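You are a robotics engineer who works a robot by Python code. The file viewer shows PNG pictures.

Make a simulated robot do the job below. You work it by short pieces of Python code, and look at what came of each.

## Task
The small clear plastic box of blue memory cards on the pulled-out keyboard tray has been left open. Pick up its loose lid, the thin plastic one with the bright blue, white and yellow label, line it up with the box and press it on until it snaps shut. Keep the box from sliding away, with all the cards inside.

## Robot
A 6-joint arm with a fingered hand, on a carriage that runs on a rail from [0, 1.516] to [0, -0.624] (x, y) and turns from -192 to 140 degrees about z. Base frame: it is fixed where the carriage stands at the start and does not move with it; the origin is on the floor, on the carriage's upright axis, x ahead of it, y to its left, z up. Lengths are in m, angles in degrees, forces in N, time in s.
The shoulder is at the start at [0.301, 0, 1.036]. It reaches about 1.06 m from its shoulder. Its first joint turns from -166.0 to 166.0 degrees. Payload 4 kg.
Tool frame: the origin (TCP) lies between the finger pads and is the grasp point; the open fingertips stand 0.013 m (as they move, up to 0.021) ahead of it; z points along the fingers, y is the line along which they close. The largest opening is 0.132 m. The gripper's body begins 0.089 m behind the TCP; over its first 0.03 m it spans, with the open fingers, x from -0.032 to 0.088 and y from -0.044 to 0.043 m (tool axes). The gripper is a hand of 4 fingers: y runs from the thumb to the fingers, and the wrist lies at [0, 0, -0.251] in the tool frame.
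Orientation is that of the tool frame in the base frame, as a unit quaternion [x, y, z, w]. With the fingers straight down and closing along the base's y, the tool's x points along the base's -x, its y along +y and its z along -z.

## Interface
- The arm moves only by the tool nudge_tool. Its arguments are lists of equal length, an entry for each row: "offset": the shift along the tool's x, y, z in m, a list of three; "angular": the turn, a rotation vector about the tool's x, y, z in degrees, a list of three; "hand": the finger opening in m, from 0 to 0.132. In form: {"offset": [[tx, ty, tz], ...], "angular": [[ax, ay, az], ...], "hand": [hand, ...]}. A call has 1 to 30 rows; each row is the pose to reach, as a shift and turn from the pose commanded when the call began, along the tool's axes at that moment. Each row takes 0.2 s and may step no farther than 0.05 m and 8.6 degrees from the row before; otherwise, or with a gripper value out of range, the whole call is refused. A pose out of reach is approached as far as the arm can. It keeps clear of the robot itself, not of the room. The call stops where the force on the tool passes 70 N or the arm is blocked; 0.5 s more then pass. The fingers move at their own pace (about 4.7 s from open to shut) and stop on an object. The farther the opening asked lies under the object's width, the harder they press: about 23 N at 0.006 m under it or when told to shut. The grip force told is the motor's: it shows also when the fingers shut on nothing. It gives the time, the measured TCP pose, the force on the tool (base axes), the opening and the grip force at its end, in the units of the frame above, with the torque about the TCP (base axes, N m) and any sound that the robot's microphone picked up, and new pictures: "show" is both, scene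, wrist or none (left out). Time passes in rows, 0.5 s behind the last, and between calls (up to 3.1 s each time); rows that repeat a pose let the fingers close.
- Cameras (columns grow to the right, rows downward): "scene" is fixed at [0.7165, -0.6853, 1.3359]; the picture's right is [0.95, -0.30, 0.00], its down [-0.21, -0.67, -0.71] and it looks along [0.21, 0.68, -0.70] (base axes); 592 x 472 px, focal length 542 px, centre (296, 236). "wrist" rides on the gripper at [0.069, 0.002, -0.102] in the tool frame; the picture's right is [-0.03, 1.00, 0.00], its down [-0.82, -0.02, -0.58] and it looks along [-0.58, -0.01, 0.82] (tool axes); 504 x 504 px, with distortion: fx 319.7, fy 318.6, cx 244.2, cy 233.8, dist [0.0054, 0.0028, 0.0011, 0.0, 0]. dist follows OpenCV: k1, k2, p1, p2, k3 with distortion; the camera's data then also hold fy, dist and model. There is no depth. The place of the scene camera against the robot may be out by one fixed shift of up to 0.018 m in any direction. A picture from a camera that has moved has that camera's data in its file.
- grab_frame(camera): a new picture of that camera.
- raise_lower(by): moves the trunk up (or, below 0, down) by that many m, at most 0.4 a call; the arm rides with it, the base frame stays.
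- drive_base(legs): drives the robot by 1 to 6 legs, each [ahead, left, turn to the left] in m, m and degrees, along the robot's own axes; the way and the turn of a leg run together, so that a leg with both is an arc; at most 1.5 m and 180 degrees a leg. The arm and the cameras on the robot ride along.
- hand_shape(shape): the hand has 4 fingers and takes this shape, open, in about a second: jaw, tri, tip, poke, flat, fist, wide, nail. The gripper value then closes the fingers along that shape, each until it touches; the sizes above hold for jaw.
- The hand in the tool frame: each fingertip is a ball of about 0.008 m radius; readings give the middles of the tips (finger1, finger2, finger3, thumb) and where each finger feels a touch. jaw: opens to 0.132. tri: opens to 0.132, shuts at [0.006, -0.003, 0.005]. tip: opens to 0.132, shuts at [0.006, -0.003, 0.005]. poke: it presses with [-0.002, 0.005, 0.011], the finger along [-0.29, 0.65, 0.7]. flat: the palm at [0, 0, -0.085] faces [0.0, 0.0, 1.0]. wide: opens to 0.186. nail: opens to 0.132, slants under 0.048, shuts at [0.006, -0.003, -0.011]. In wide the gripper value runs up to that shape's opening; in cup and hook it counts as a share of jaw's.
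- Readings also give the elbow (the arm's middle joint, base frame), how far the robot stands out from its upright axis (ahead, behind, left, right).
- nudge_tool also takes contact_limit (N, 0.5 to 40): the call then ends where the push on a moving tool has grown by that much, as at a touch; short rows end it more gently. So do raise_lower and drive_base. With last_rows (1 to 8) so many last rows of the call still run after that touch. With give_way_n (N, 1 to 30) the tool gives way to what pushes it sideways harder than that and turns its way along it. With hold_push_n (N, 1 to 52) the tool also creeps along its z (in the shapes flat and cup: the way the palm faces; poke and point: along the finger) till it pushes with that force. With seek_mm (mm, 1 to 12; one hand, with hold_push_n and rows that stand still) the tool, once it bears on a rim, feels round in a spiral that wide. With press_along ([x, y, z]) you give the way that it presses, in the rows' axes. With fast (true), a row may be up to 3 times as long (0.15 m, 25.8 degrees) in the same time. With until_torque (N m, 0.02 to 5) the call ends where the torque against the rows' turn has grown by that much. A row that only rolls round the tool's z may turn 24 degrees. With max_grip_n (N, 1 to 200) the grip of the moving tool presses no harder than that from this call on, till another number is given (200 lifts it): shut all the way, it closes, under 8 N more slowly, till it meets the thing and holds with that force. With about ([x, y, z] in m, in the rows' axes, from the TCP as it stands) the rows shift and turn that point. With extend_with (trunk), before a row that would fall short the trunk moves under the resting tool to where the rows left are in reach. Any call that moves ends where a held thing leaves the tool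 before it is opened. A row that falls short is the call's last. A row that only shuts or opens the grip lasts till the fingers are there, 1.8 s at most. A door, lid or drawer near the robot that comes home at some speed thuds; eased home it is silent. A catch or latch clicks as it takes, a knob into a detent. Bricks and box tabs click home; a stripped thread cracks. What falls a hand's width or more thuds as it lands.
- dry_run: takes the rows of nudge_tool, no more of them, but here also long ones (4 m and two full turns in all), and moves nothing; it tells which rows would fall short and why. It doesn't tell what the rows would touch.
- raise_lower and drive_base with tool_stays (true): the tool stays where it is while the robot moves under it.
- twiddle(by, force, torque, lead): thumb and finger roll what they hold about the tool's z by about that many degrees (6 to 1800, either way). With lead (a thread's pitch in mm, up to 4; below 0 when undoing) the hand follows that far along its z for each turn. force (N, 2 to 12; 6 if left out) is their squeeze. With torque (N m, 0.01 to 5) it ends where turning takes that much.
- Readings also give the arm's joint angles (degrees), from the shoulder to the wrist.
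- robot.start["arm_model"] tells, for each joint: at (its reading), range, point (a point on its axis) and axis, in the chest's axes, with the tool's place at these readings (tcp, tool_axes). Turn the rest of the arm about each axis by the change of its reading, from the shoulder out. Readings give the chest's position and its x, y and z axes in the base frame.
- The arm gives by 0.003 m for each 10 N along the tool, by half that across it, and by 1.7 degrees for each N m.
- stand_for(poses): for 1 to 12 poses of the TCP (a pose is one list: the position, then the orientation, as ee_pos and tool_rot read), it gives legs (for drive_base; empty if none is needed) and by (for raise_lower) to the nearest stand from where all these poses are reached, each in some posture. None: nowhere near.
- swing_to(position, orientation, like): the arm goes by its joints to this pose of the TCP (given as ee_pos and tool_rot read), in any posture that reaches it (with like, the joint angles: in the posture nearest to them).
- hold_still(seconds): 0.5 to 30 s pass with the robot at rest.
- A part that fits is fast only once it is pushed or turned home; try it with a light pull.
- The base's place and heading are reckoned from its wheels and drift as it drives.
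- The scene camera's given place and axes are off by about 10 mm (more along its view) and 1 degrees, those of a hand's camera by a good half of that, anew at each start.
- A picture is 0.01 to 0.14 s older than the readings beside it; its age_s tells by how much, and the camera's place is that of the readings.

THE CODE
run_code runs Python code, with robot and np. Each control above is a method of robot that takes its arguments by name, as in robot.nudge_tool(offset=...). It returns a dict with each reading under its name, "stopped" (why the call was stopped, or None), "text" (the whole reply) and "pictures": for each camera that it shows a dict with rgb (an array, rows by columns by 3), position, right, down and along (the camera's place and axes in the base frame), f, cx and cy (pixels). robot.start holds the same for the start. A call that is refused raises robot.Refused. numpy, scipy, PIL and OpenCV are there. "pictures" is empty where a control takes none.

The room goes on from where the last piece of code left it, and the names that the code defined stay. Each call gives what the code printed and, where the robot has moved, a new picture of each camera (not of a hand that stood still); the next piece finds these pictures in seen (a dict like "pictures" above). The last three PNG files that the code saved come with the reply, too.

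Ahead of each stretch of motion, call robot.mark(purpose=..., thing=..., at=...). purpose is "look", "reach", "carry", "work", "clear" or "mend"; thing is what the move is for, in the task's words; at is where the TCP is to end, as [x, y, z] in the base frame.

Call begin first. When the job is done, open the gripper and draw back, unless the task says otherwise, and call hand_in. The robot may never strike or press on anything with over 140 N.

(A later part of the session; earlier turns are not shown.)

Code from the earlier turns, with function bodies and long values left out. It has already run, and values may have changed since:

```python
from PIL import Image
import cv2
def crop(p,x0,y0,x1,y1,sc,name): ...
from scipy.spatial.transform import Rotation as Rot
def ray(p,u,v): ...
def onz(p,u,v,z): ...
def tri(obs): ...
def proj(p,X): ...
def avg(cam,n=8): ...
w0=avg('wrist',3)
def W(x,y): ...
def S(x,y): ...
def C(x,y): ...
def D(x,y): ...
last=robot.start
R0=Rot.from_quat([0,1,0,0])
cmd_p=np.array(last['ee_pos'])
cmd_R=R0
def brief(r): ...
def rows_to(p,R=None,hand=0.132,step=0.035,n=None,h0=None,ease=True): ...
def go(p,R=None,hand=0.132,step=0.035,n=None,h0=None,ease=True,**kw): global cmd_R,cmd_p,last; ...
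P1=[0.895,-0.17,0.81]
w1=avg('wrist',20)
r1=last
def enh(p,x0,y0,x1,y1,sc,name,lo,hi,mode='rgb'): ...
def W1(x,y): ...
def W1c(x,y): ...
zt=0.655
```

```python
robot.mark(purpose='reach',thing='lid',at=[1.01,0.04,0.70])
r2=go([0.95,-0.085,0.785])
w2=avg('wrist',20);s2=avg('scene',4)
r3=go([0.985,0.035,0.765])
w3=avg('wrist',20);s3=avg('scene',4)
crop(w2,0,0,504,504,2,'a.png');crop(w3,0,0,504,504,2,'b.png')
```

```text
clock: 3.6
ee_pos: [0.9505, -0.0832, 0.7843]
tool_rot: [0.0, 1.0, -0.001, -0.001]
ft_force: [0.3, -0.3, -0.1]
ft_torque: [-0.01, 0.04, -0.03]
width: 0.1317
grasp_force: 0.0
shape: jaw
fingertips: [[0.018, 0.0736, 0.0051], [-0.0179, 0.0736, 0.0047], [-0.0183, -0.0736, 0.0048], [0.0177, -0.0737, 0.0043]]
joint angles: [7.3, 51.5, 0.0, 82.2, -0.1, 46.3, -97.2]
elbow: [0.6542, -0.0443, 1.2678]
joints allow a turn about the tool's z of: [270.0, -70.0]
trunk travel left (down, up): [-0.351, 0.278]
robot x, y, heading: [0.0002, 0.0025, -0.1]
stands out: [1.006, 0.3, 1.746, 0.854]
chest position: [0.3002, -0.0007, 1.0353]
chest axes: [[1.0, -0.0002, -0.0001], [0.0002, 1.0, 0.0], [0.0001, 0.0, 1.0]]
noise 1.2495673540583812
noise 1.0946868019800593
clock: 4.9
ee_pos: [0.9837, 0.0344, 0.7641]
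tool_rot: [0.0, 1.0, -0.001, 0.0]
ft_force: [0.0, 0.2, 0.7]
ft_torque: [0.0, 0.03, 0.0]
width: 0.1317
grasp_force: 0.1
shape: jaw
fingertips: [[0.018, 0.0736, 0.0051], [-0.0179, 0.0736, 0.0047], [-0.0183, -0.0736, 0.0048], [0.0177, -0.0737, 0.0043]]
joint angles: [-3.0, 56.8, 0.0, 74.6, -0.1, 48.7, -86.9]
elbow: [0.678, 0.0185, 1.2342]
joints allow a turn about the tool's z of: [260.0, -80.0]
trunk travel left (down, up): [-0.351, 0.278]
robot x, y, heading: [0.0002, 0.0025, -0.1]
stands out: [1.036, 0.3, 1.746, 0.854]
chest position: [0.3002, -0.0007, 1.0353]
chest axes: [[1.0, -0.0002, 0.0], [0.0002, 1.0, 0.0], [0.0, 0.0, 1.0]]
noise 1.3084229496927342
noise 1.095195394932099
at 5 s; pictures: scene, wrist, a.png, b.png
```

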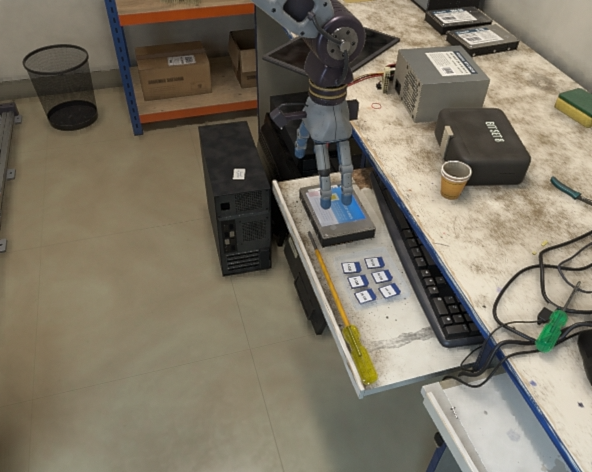

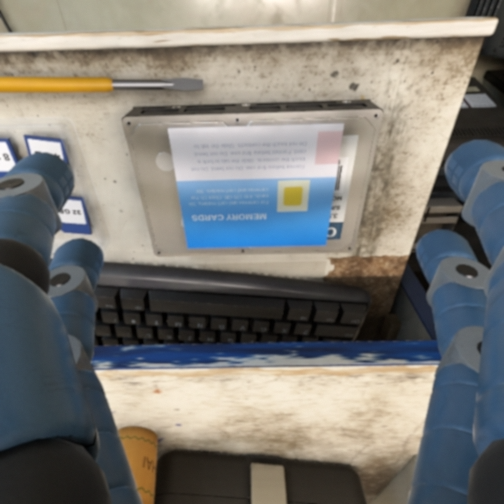

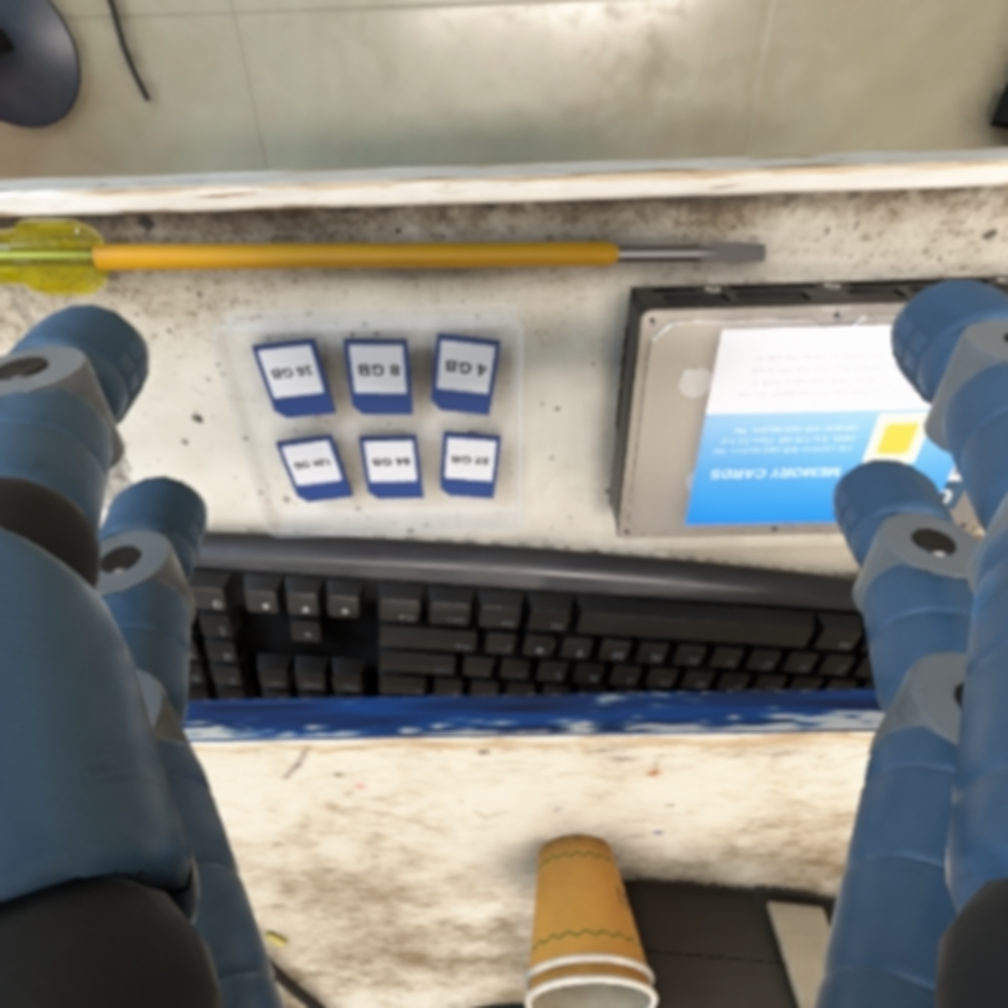

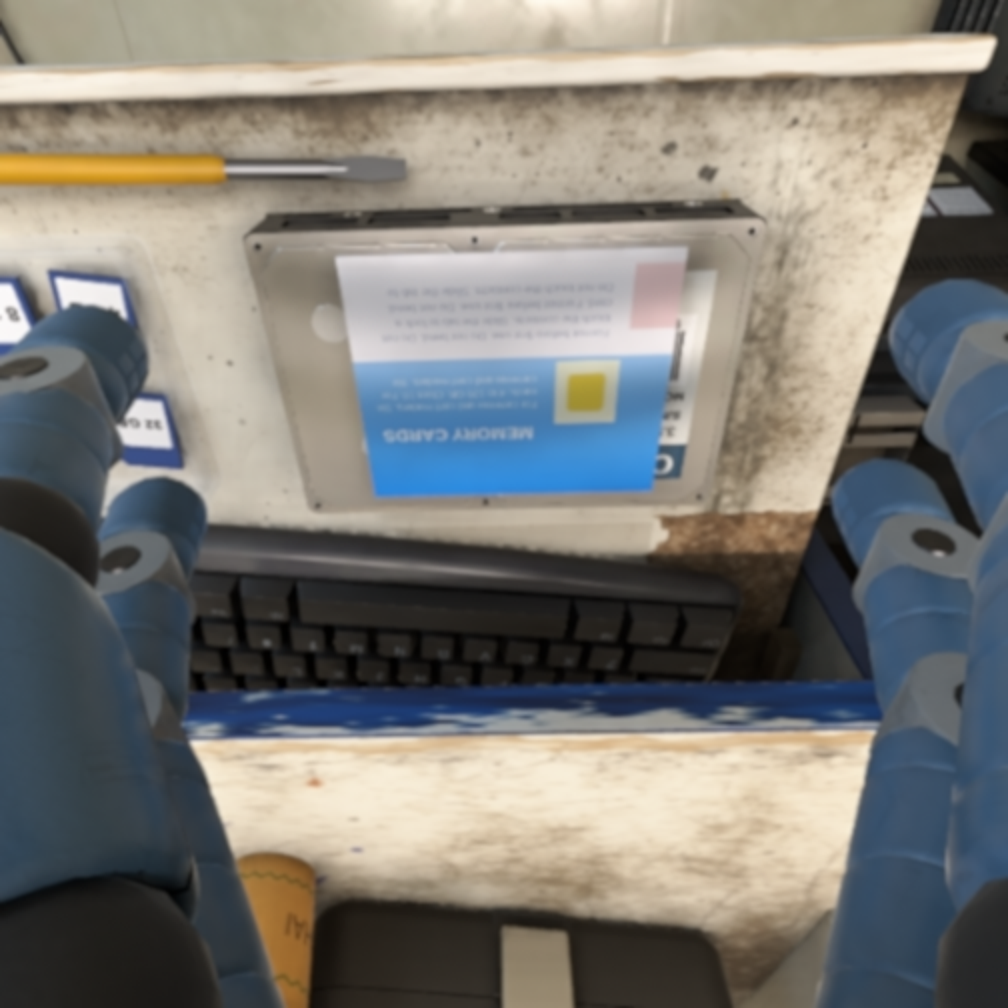

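```python
w3=avg('wrist',40)
enh(w3,110,90,400,280,5,'a.png',110,220)
enh(w3,110,90,400,280,5,'b.png',-28,0,'br')
enh(w2,295,130,475,290,7,'c.png',-28,0,'br')
```

```text
noise 9.261992104063618
at 5 s; pictures: a.png, b.png, c.png
```

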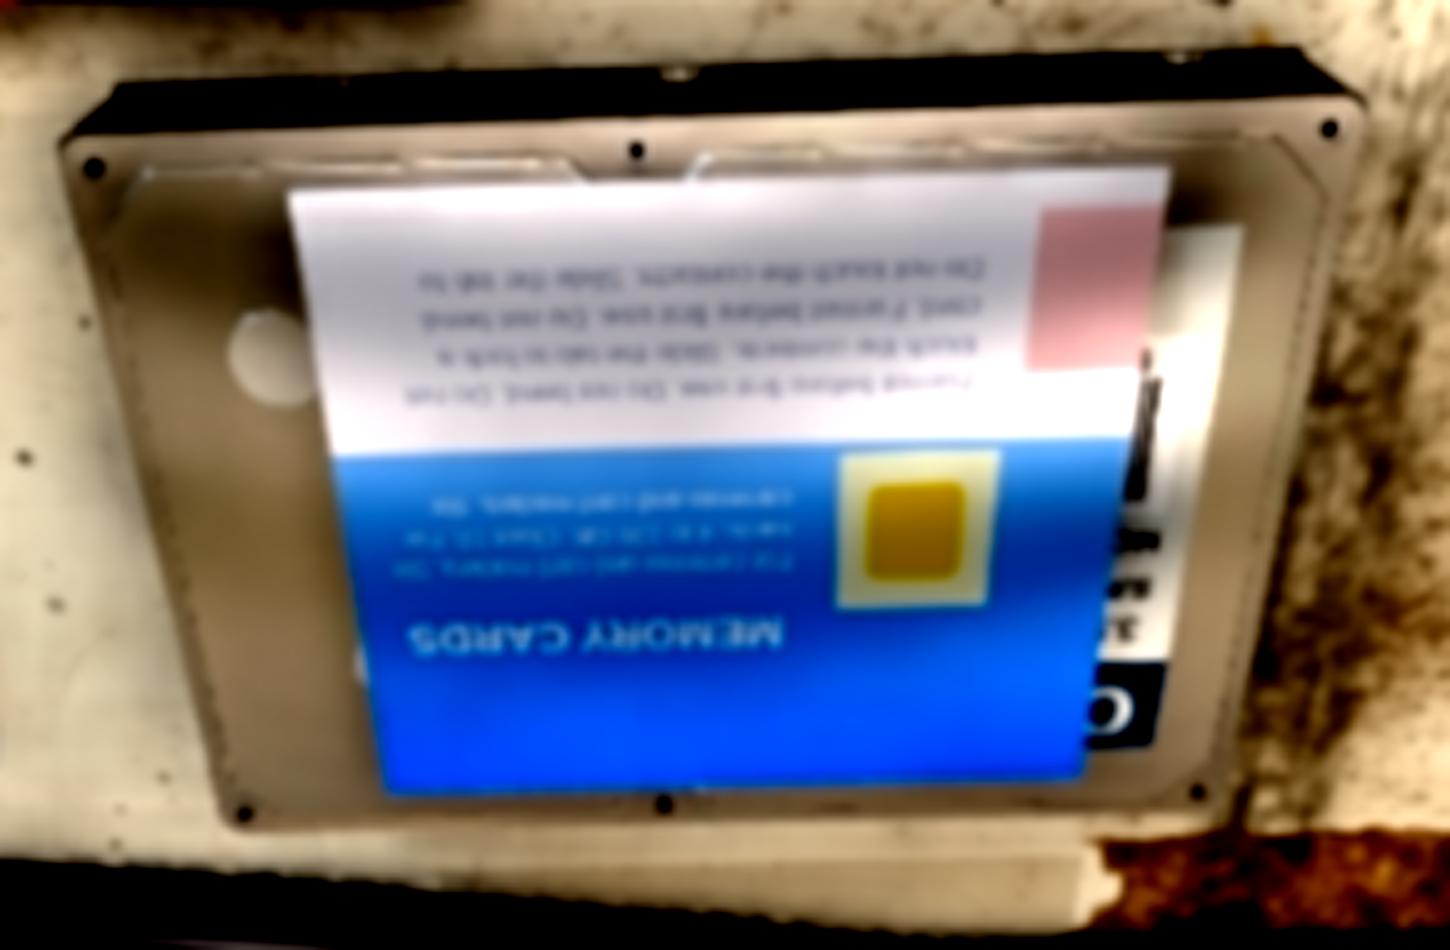

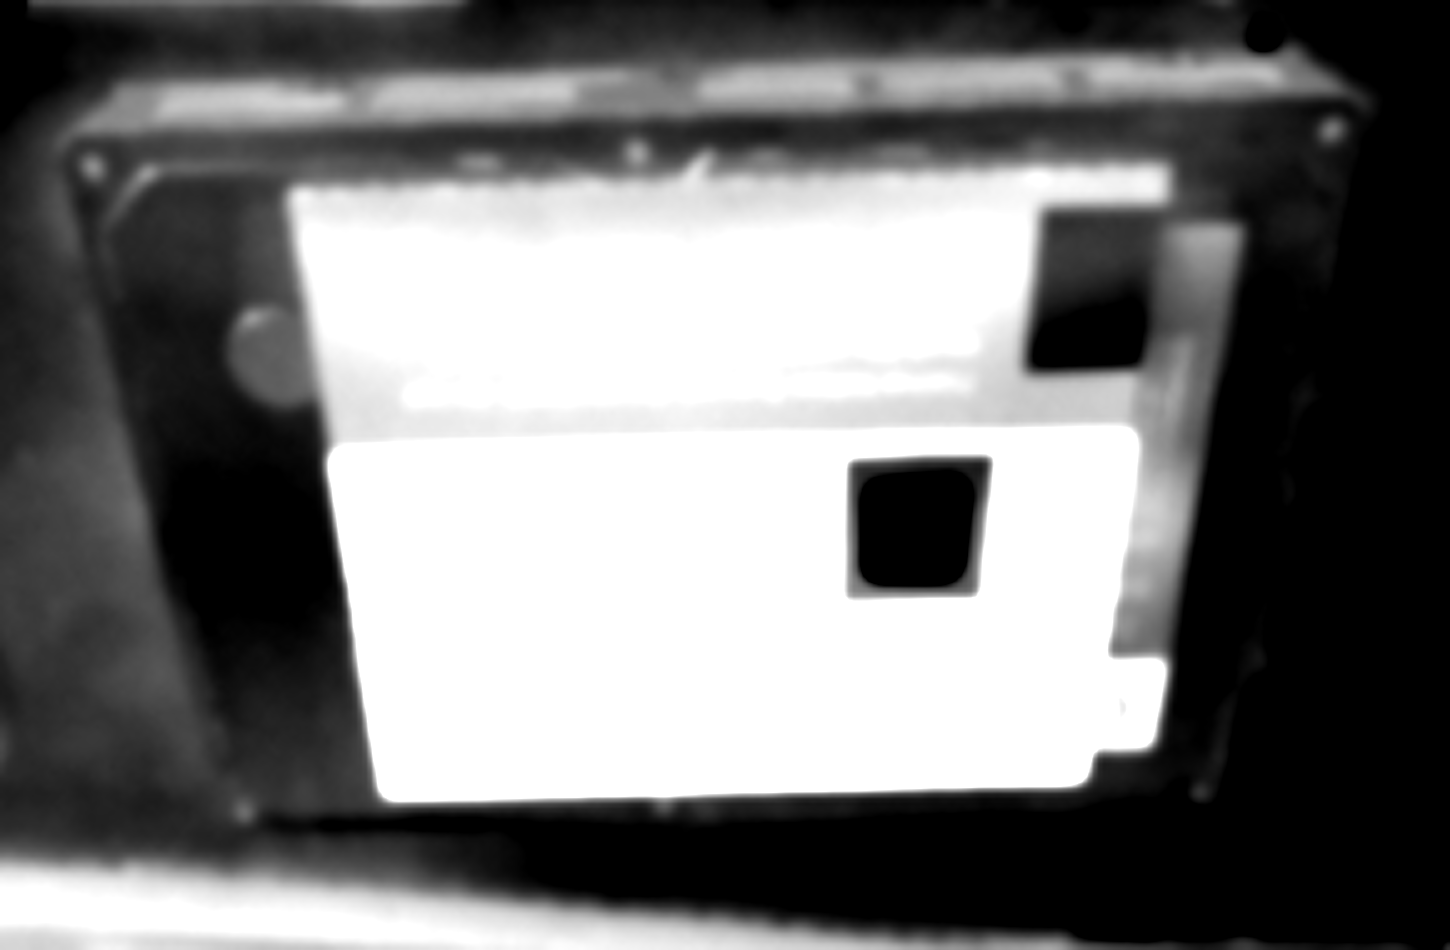

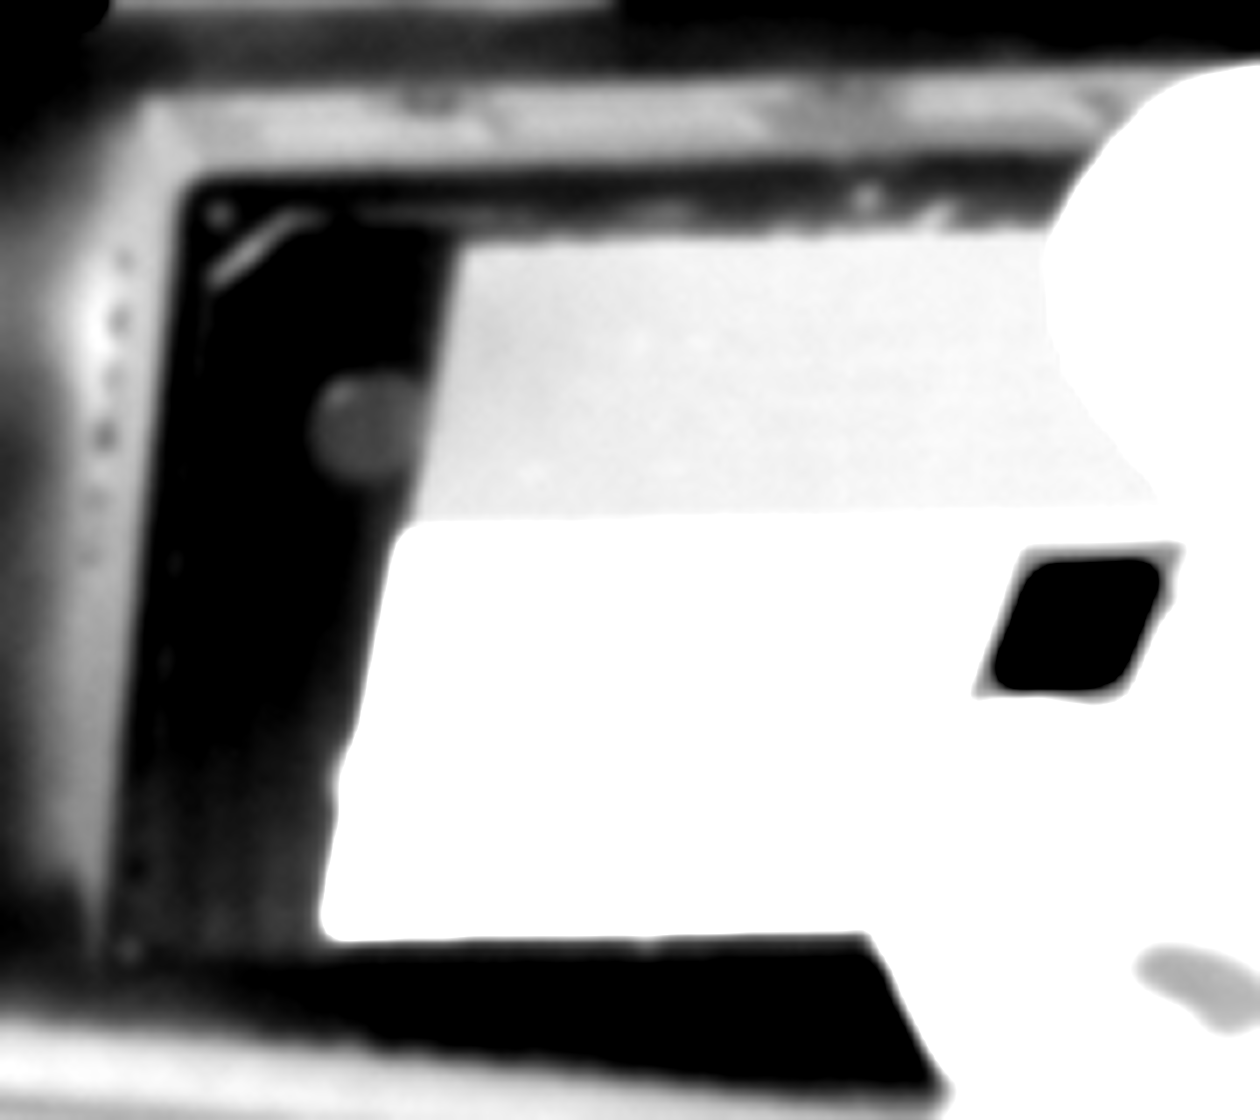

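```python
im=w3['rgbf'][90:280,110:400]
d=(im[...,2]-im[...,0])/(im.sum(2)/3)
print(np.round(d[50,20:62]*100,1)); print(np.round(d[110,36:72]*100,1))
dd=cv2.resize(d.astype(np.float32),None,fx=5,fy=5,interpolation=cv2.INTER_CUBIC)
Image.fromarray((np.clip((dd+.19)/.10,0,1)*255).astype(np.uint8)).save('a.png')
enh(w2,90,135,290,285,6,'b.png',150,240)
enh(w2,90,135,290,285,6,'c.png',-25,5,'br')
```

```text
[-17.6 -17.5 -17.9 -18.4 -18.8 -19.1 -19.3 -19.4 -19.5 -19.5 -19.5 -19.4
 -19.6 -19.3 -19.3 -19.2 -19.3 -19.4 -19.6 -19.6 -19.5 -19.3 -19.4 -19.4
 -19.3 -19.2 -18.9 -18.5 -18.1 -17.9 -17.6 -17.4 -17.4 -17.2 -17.3 -17.5
 -17.1 -15.2 -10.5  -4.5  -0.9   0.6]
[-19.8 -19.8 -19.8 -19.7 -19.6 -19.7 -19.7 -19.8 -19.9 -19.9 -19.9 -19.9
 -19.9 -20.1 -20.1 -20.1 -20.1 -20.  -20.2 -20.1 -20.  -20.  -19.9 -19.8
 -20.  -19.9 -20.2 -20.4 -20.4 -20.2 -18.7 -12.6   1.9  23.9  46.3  61.4]
at 5 s; pictures: a.png, b.png, c.png
```

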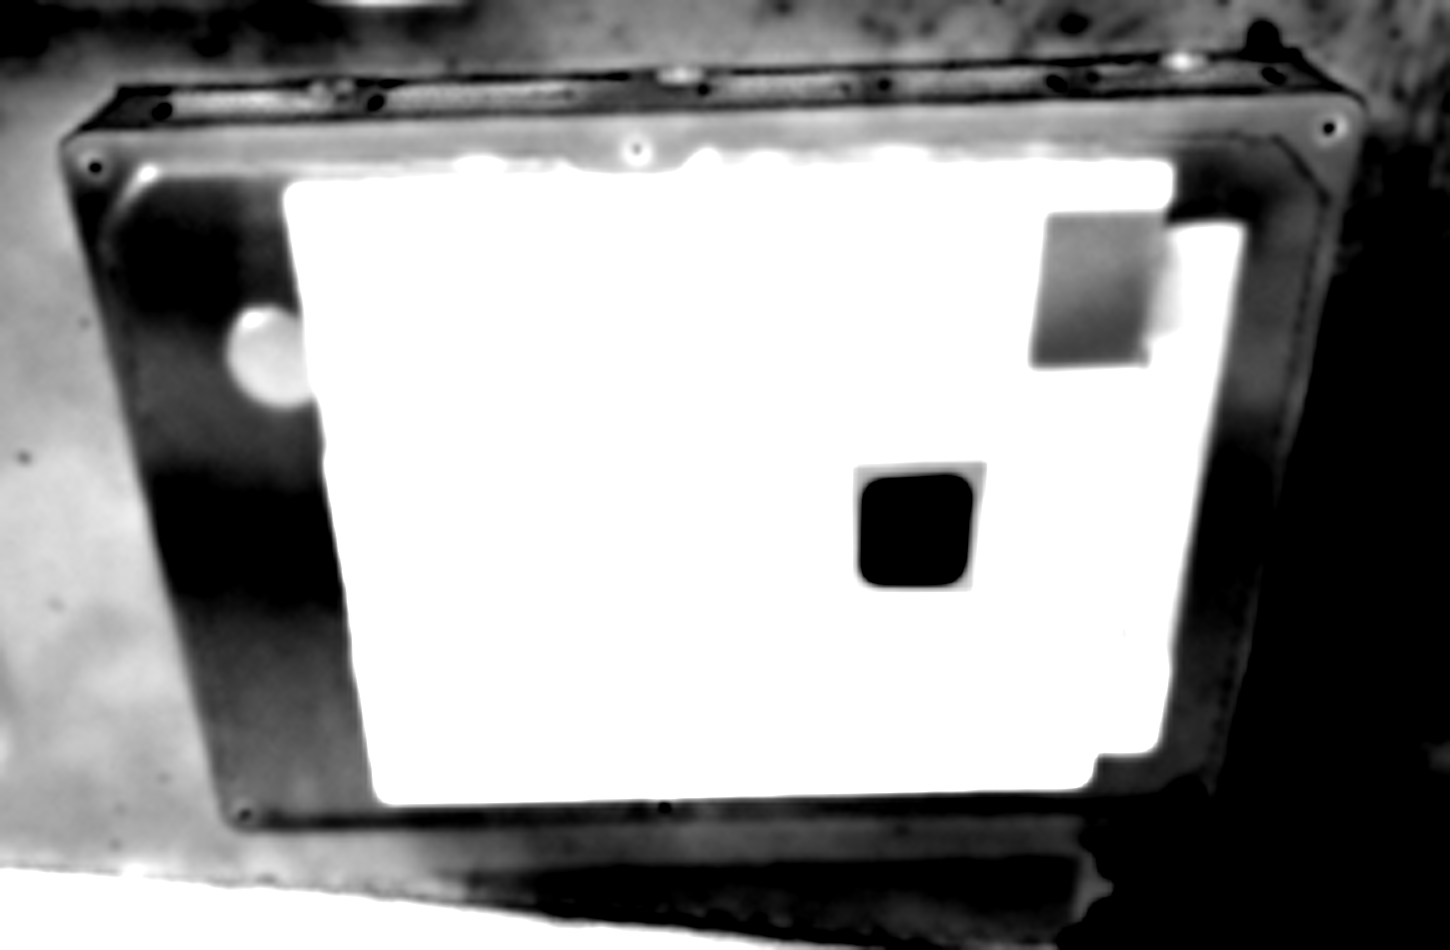

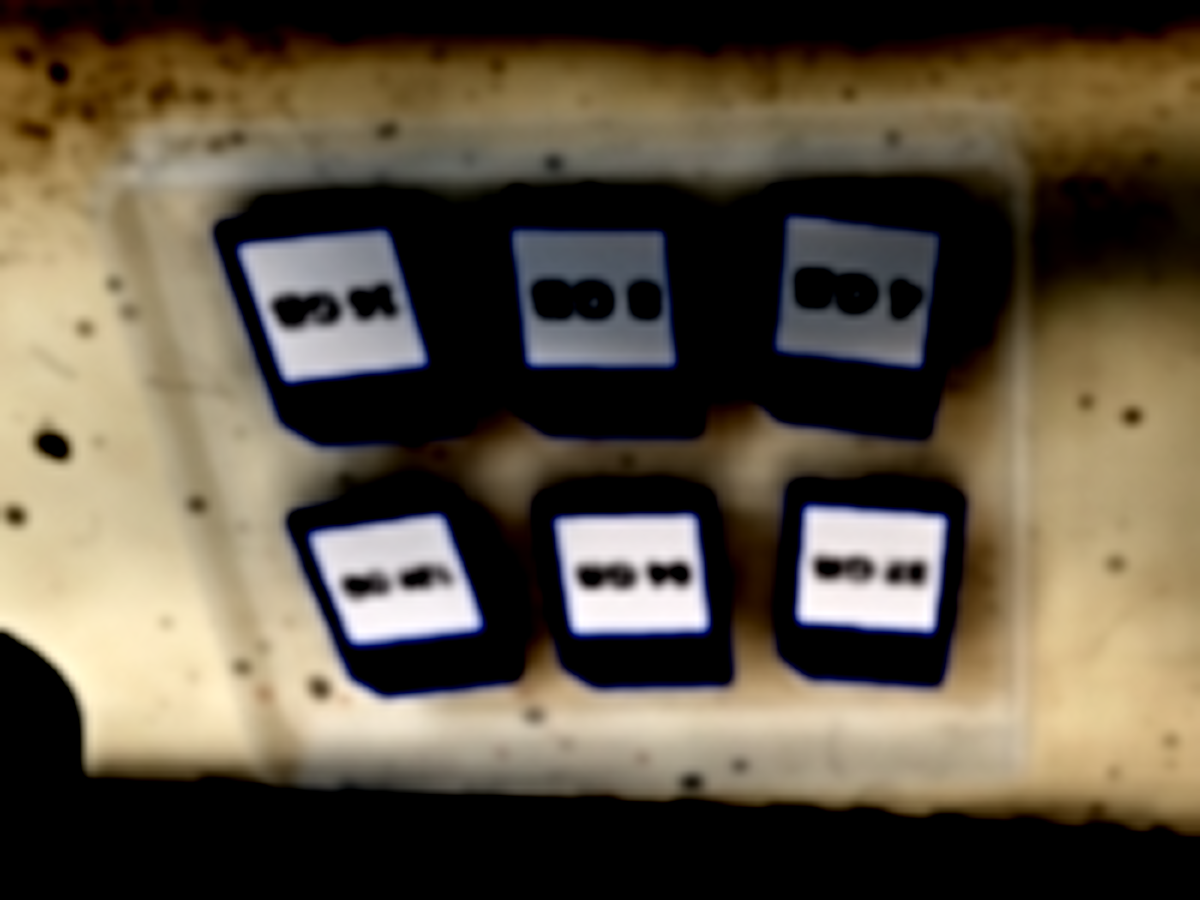

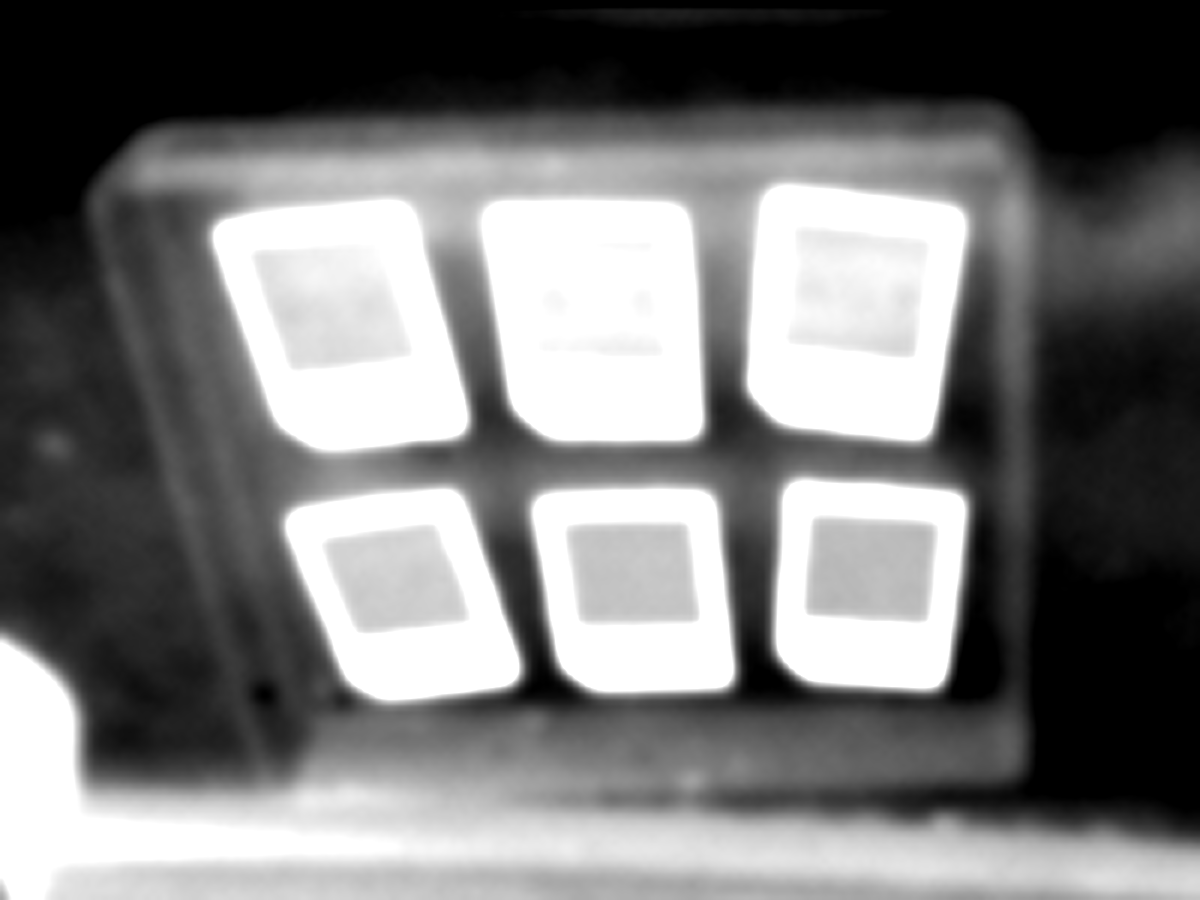

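```python
from scipy import ndimage as ndi, optimize as opt
def blob(p,u,v,r=2):
    g=p['rgbf'].mean(2)
    L=ndi.gaussian_laplace(g,1.3)
    iu,iv=int(round(u)),int(round(v))
    sub=L[iv-r:iv+r+1,iu-r:iu+r+1];j,i=np.unravel_index(sub.argmax(),sub.shape);iv+=j-r;iu+=i-r
    du=.5*(L[iv,iu-1]-L[iv,iu+1])/(L[iv,iu-1]-2*L[iv,iu]+L[iv,iu+1]);dv=.5*(L[iv-1,iu]-L[iv+1,iu])/(L[iv-1,iu]-2*L[iv,iu]+L[iv+1,iu])
    return (p,iu+du,iv+dv)
def W2(x,y):return (w2,90+x/6-.5,135+y/6-.5)
def W2c(x,y):return (w2,295+x/7-.5,130+y/7-.5)
def W3(x,y):return (w3,110+x/5-.5,90+y/5-.5)
def H(p,x,y):return (p,x/2-.5,y/2-.5)
pts={'tA':[W(680,378),W1(93,347),W2(52,444)],'tB':[W(637,405),W1(48,404),W2(15,516)],'tC':[W1(202,395),W2(196,504)],'tD':[W1(272,541),W2(319,687)],'tE':[W1(448,563),W2(534,715)],
'tG':[W1(617,603),W2(740,766)],'tH':[W1(1004,326),W2(1132,415),W3(24,457)],'tI':[W1(968,442),W2(1115,564),W3(56,604)],'tJ':[W1(562,131),W2(553,162)],'tK':[W1(846,114),W2(893,138)],
'hNL':[W1c(391,279),W2c(219,215),W3(95,168)],'hFL':[W1c(209,845),W2c(129,950),W3(244,813)],'hNM':[W2c(867,198),W3(637,150)],'hFM':[H(w2,775,529),W3(664,804)],
'dorange':[H(w1,751,788),H(w2,654,772),H(w3,314,781)],'dblue':[H(w1,742,834),H(w2,657,832),H(w3,357,849)],'dspeck':[W(425,912),H(w1,243,782)],'dsp2':[H(w1,637,770),H(w2,484,752)]}
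pts={k:[blob(*o) for o in v] for k,v in pts.items()}
for k,v in pts.items():
    X,e=tri(v);print(k,X,np.round(np.array(e)*1000,2))
w0['r']=robot.start;w1['r']=r1;w2['r']=r2;w3['r']=r3
for p in (w0,w1,w2,w3):
    R=Rot.from_quat(p['r']['tool_rot']);print(R.inv().apply(p['position']-np.array(p['r']['ee_pos'])),R.inv().apply(p['along']),p['along'],p['right'])
crop(w3,0,130,130,330,5,'a.png');crop(w3,400,120,504,320,5,'b.png')
```

```text
tA [ 1.0153 -0.2077  0.6568] [1.26 0.96 0.37]
tB [ 1.0266 -0.2166  0.6572] [1.14 1.06 0.22]
tC [ 1.0254 -0.1904  0.6581] [0.47 0.47]
tD [ 1.0583 -0.1797  0.6586] [0.44 0.44]
tE [ 1.0647 -0.1481  0.6585] [0.68 0.68]
tG [ 1.0752 -0.1174  0.6583] [0.36 0.36]
tH [ 1.0141 -0.0587  0.6591] [0.11 0.7  0.73]
tI [ 1.0385 -0.0602  0.6591] [0.13 0.71 0.7 ]
tJ [ 0.9753 -0.1328  0.6587] [0.61 0.61]
tK [ 0.9728 -0.0899  0.6592] [0.45 0.45]
hNL [ 0.9671 -0.0304  0.6834] [0.11 0.84 0.73]
hFL [ 1.06   -0.0302  0.6841] [0.18 0.68 0.71]
hNM [0.9667 0.0307 0.6832] [0.8 0.8]
hFM [1.0593 0.0309 0.6847] [0.61 0.61]
dorange [ 1.1537 -0.0334  0.7361] [12.31 15.01  3.12]
dblue [ 1.2107 -0.0256  0.7352] [13.44 16.38  3.28]
dspeck [ 1.1125 -0.29    0.7531] [1.28 1.28]
dsp2 [ 1.1681 -0.0933  0.716 ] [0.13 0.13]
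[ 0.0682  0.0006 -0.1005] [-0.5765 -0.0159  0.8169] [ 0.5765 -0.0159 -0.8169] [ 0.0255  0.9997 -0.0014]
[ 0.0695  0.0018 -0.1019] [-0.5768 -0.0133  0.8169] [ 0.5752 -0.0149 -0.818 ] [ 0.0252  0.9997 -0.0006]
[ 0.0687  0.0003 -0.1031] [-0.5768 -0.0143  0.8168] [ 0.5752 -0.0159 -0.8179] [ 0.0263  0.9997 -0.001 ]
[ 0.0668  0.0017 -0.1025] [-0.5763 -0.0151  0.817 ] [ 0.5763 -0.0167 -0.817 ] [ 0.0263  0.9997 -0.0018]
at 5 s; pictures: a.png, b.png
```

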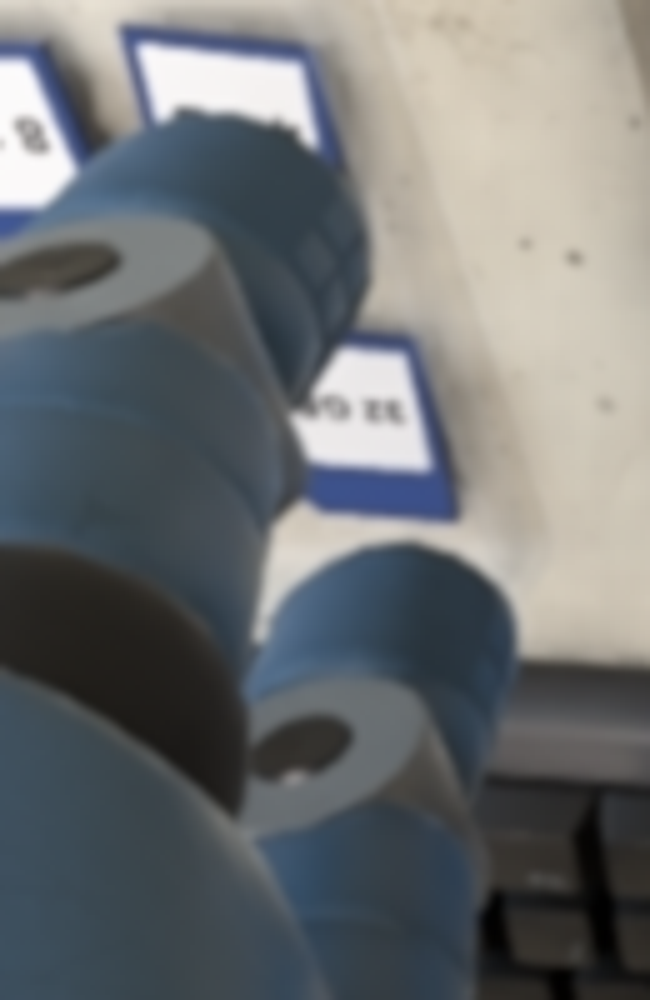

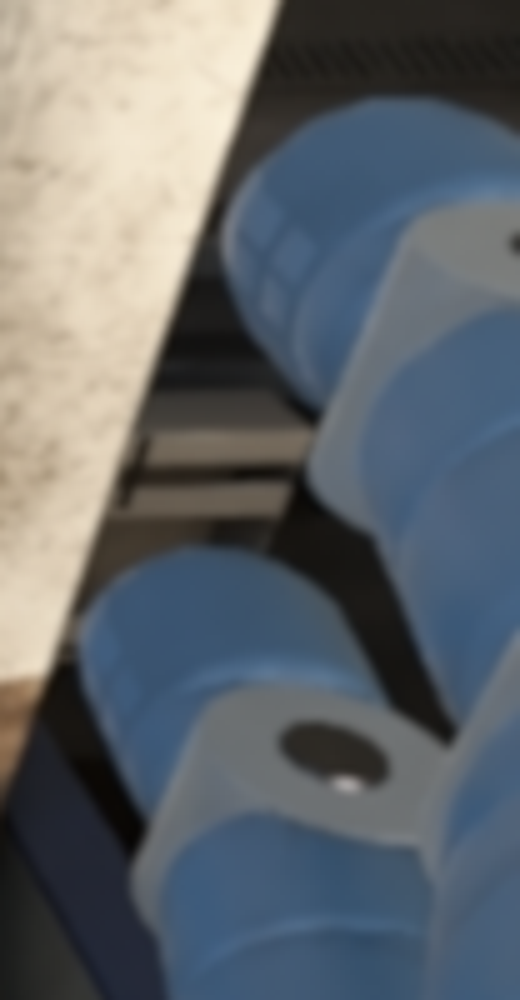

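```python
for p,c in ((w0,[0.7129,-0.4519,0.8485]),(w1,P1),(w2,[0.95,-0.085,0.785]),(w3,[0.985,0.035,0.765])): print(p['position']-c)
pts['dorange']=pts['dorange'][1:];pts['dblue']=pts['dblue'][1:];pts.pop('dsp2')
def edge_line(p,a,b,chan=None,half=3,t0=.08,t1=.92,n=30):
    im=p['rgbf'];a=np.array(a,float);b=np.array(b,float);d=(b-a)/np.linalg.norm(b-a);nn=np.array([-d[1],d[0]])
    out=[];ss=np.arange(-half,half+.01,.1)
    ims=[ndi.spline_filter(ndi.gaussian_filter(im[...,c],.6)) for c in range(3)]
    for t in np.linspace(t0,t1,n):
        q=a+(b-a)*t+ss[:,None]*nn
        v=np.stack([ndi.map_coordinates(ims[c],[q[:,1],q[:,0]],order=3,prefilter=False) for c in range(3)],1)
        g=np.linalg.norm(np.gradient(v,axis=0),axis=1)
        out.append(q[g.argmax()])
    out=np.array(out)
    l=cv2.fitLine(out.astype(np.float32),cv2.DIST_HUBER,0.3,.01,.01).ravel()
    return l,out
def inter(l1,l2):
    t=np.linalg.solve(np.array([l1[:2],-l2[:2]]).T,l2[2:]-l1[2:]);return l1[2:]+t[0]*l1[:2]
def quad(p,cs,**kw):
    ls=[edge_line(p,cs[i],cs[(i+1)%4],**kw)[0] for i in range(4)]
    return [inter(ls[i-1],ls[i]) for i in range(4)]
def corner(p,c,a,b,**kw):
    return inter(edge_line(p,c,a,**kw)[0],edge_line(p,c,b,**kw)[0])
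q3=quad(w3,[W3(*c)[1:] for c in [(289,190),(1170,168),(1083,778),(384,795)]])
print(q3)
nl2=corner(w2,H(w2,721,329)[1:],H(w2,880,326)[1:],H(w2,687,524)[1:]);fl2=corner(w2,H(w2,687,524)[1:],H(w2,830,522)[1:],H(w2,721,329)[1:])
nl1=corner(w1,W1c(592,308)[1:],W1c(700,305)[1:],W1c(560,400)[1:],half=2,t0=.2);fl1=corner(w1,W1c(392,830)[1:],W1c(475,828)[1:],W1c(425,735)[1:],half=2,t0=.2)
pts['lNL']=[(w1,*nl1),(w2,*nl2),(w3,*q3[0])];pts['lFL']=[(w1,*fl1),(w2,*fl2),(w3,*q3[3])]
for k in('lNL','lFL'):print(k,tri(pts[k]))
def corr(p,rv,dt=np.zeros(3)):
    # rv, dt: corrections in camera axes
    M=np.array([p['right'],p['down'],p['along']]).T
    U,_,Vt=np.linalg.svd(M);M=U@Vt
    M2=M@Rot.from_rotvec(rv).as_matrix()
    q=dict(p);q['right'],q['down'],q['along']=M2.T;q['position']=np.array(p['position'])+M@dt
    return q
keys=list(pts)
X0=np.array([tri(pts[k])[0] for k in keys])
cams=[w0,w1,w2,w3]
def idx(p):return [i for i,c in enumerate(cams) if c is p][0]
def res(x):
    rv=x[:3];zs=dict(zip('thld',x[3:7]));dp=x[7:19].reshape(4,3);X=x[19:].reshape(-1,3);o=[]
    cc=[corr(c,rv) for c in cams]
    for c,d in zip(cc,dp):c['position']=c['position']+d
    for k,P in zip(keys,X):
        for p,u,v in pts[k]:o+=list((proj(cc[idx(p)],P)[0]-[u,v])/0.2)
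        o.append((P[2]-zs[k[0]])/0.0001)
    return np.r_[o,dp.ravel()/0.0004,rv/np.radians(.7)]
sol=opt.least_squares(res,np.r_[0,0,0,.659,.684,.69,.75,np.zeros(12),X0.ravel()],x_scale=1e-3,loss='soft_l1')
cov=np.linalg.inv(sol.jac.T@sol.jac);sd=np.sqrt(np.diag(cov))
print(np.degrees(sol.x[:3]),np.degrees(sd[:3]),sol.x[3:7],sd[3:7],sol.x[7:19].reshape(4,3),sol.cost)
for k,P in zip(keys,sol.x[19:].reshape(-1,3)):print(k,P)
ft=np.array(r3['fingertips']);tcp=w3['position']-R0.apply([0.069,0.002,-0.102]);print(tcp)
print(proj(w3,tcp+R0.apply(ft)));print(proj(corr(w3,sol.x[:3]),tcp+R0.apply(ft)))
```

```text
[-0.0682  0.0006  0.1005]
[-0.0681  0.0007  0.1025]
[-0.068   0.0023  0.1025]
[-0.0681  0.0013  0.1016]
[array([166.9695, 127.778 ], dtype=float32), array([343.948 , 122.8614], dtype=float32), array([325.7123, 244.773 ], dtype=float32), array([187.16  , 247.9461], dtype=float32)]
lNL (array([ 0.9691, -0.0082,  0.687 ]), [np.float64(0.000192791294628158), np.float64(0.0006952831847222065), np.float64(0.000842325154754571)])
lFL (array([ 1.0538, -0.0079,  0.6874]), [np.float64(0.00012018555228928694), np.float64(0.0007157385477406246), np.float64(0.0006499477265582049)])
[ 0.1825 -0.0261  0.2781] [0.138  0.0956 0.0963] [0.657  0.6817 0.6853 0.7525] [0.0008 0.0008 0.0008 0.0008] [[ 0.0001  0.0002  0.0012]
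 [-0.0003 -0.0003 -0.0006]
 [ 0.0006 -0.0005  0.    ]
 [-0.0002  0.0008 -0.0001]] 16.183169716157796
tA [ 1.0143 -0.2082  0.657 ]
tB [ 1.0256 -0.2171  0.657 ]
tC [ 1.0246 -0.1909  0.657 ]
tD [ 1.0579 -0.1805  0.657 ]
tE [ 1.0644 -0.1488  0.657 ]
tG [ 1.075  -0.1182  0.657 ]
tH [ 1.0143 -0.0588  0.657 ]
tI [ 1.0389 -0.0604  0.657 ]
tJ [ 0.9751 -0.1331  0.657 ]
tK [ 0.9731 -0.09    0.657 ]
hNL [ 0.9672 -0.0302  0.6817]
hFL [ 1.0611 -0.0303  0.6817]
hNM [0.9671 0.0314 0.6817]
hFM [1.0613 0.0315 0.6817]
dorange [ 1.1221 -0.0269  0.7525]
dblue [ 1.1688 -0.0198  0.7525]
dspeck [ 1.1115 -0.2913  0.7525]
lNL [ 0.9694 -0.0078  0.6853]
lFL [ 1.0548 -0.0078  0.6853]
[0.9859 0.0343 0.7646]
[[446.7271 174.4708]
 [418.5591 252.6914]
 [ 75.5622 259.8331]
 [ 42.2968 185.5404]]
[[446.5063 174.5152]
 [418.864  252.858 ]
 [ 75.856  261.6601]
 [ 42.3953 187.5645]]
at 5 s; pictures: none, as the robot has not moved
```

```python
rv=sol.x[:3];cc=[corr(c,rv) for c in cams]
for c,d in zip(cc,sol.x[7:19].reshape(4,3)):c['position']=c['position']+d
c0,c1,c2,c3=cc
ZT,ZH,ZL=sol.x[3:6]
LAB=np.array([onz(c3,*q,ZL) for q in q3]);print(LAB,LAB.mean(0))
for i in range(4):
    d=LAB[(i+1)%4]-LAB[i];print(np.linalg.norm(d),np.degrees(np.arctan2(d[1],d[0])))
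print('hdd',[onz(c3,*W3(*q)[1:],ZH) for q in [(58,138),(1372,95),(1222,815),(222,832)]],[onz(c3,*W3(*q)[1:],ZT) for q in [(118,84),(1298,48)]])
def rect(p,x0,x1,y0,y1,z,res=0.00015):
    xs=np.arange(x0,x1,res);ys=np.arange(y0,y1,res)
    X,Y=np.meshgrid(xs,ys,indexing='ij');P=np.stack([X.ravel(),Y.ravel(),np.full(X.size,z)],1)
    c=(P-p['position'])@np.array([p['right'],p['down'],p['along']]).T
    x=c[:,0]/c[:,2];y=c[:,1]/c[:,2]
    if 'dist' in p:
        k1,k2,p1,p2,k3=p['dist'];r2_=x*x+y*y;f=1+k1*r2_+k2*r2_**2
        x,y=x*f+2*p1*x*y+p2*(r2_+2*x*x),y*f+p1*(r2_+2*y*y)+2*p2*x*y
    u=(x*p['f']+p['cx']).reshape(X.shape).astype(np.float32);v=(y*p.get('fy',p['f'])+p['cy']).reshape(X.shape).astype(np.float32)
    return cv2.remap(p['rgbf'].astype(np.float32),u,v,cv2.INTER_CUBIC),xs,ys
try:
    import matplotlib;matplotlib.use('Agg');import matplotlib.pyplot as plt;print('mpl ok')
except Exception as e:print(e)
for c,n in((c3,'a.png'),(c2,'b.png')):
    im,xs,ys=rect(c,.945,1.08,-.045,.125,ZL)
    L=np.log(im.clip(5));hp=ndi.gaussian_filter(L,(2,2,0))-ndi.gaussian_filter(L,(9,9,0))
    Image.fromarray((np.clip(hp/0.03+.5,0,1)*255).astype(np.uint8)).save(n)
crop(seen['wrist'],110,90,400,280,5,'c.png')
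```

```text
[[ 0.9694 -0.0078  0.6853]
 [ 0.9698  0.0911  0.6853]
 [ 1.055   0.0908  0.6853]
 [ 1.0548 -0.0078  0.6853]] [1.0123 0.0416 0.6853]
0.09887698665480472 89.8116899081881
0.0852362057815613 -0.18833027177506062
0.09860570966173514 -90.11346160798219
0.08536545076789663 179.99380285333706
hdd [array([ 0.9638, -0.0334,  0.6817]), array([0.9637, 0.113 , 0.6817]), array([1.0655, 0.1134, 0.6817]), array([ 1.0642, -0.0343,  0.6817])] [array([ 0.9638, -0.0336,  0.657 ]), array([0.964 , 0.1128, 0.657 ])]
No module named 'matplotlib'
at 5 s; pictures: a.png, b.png, c.png
```

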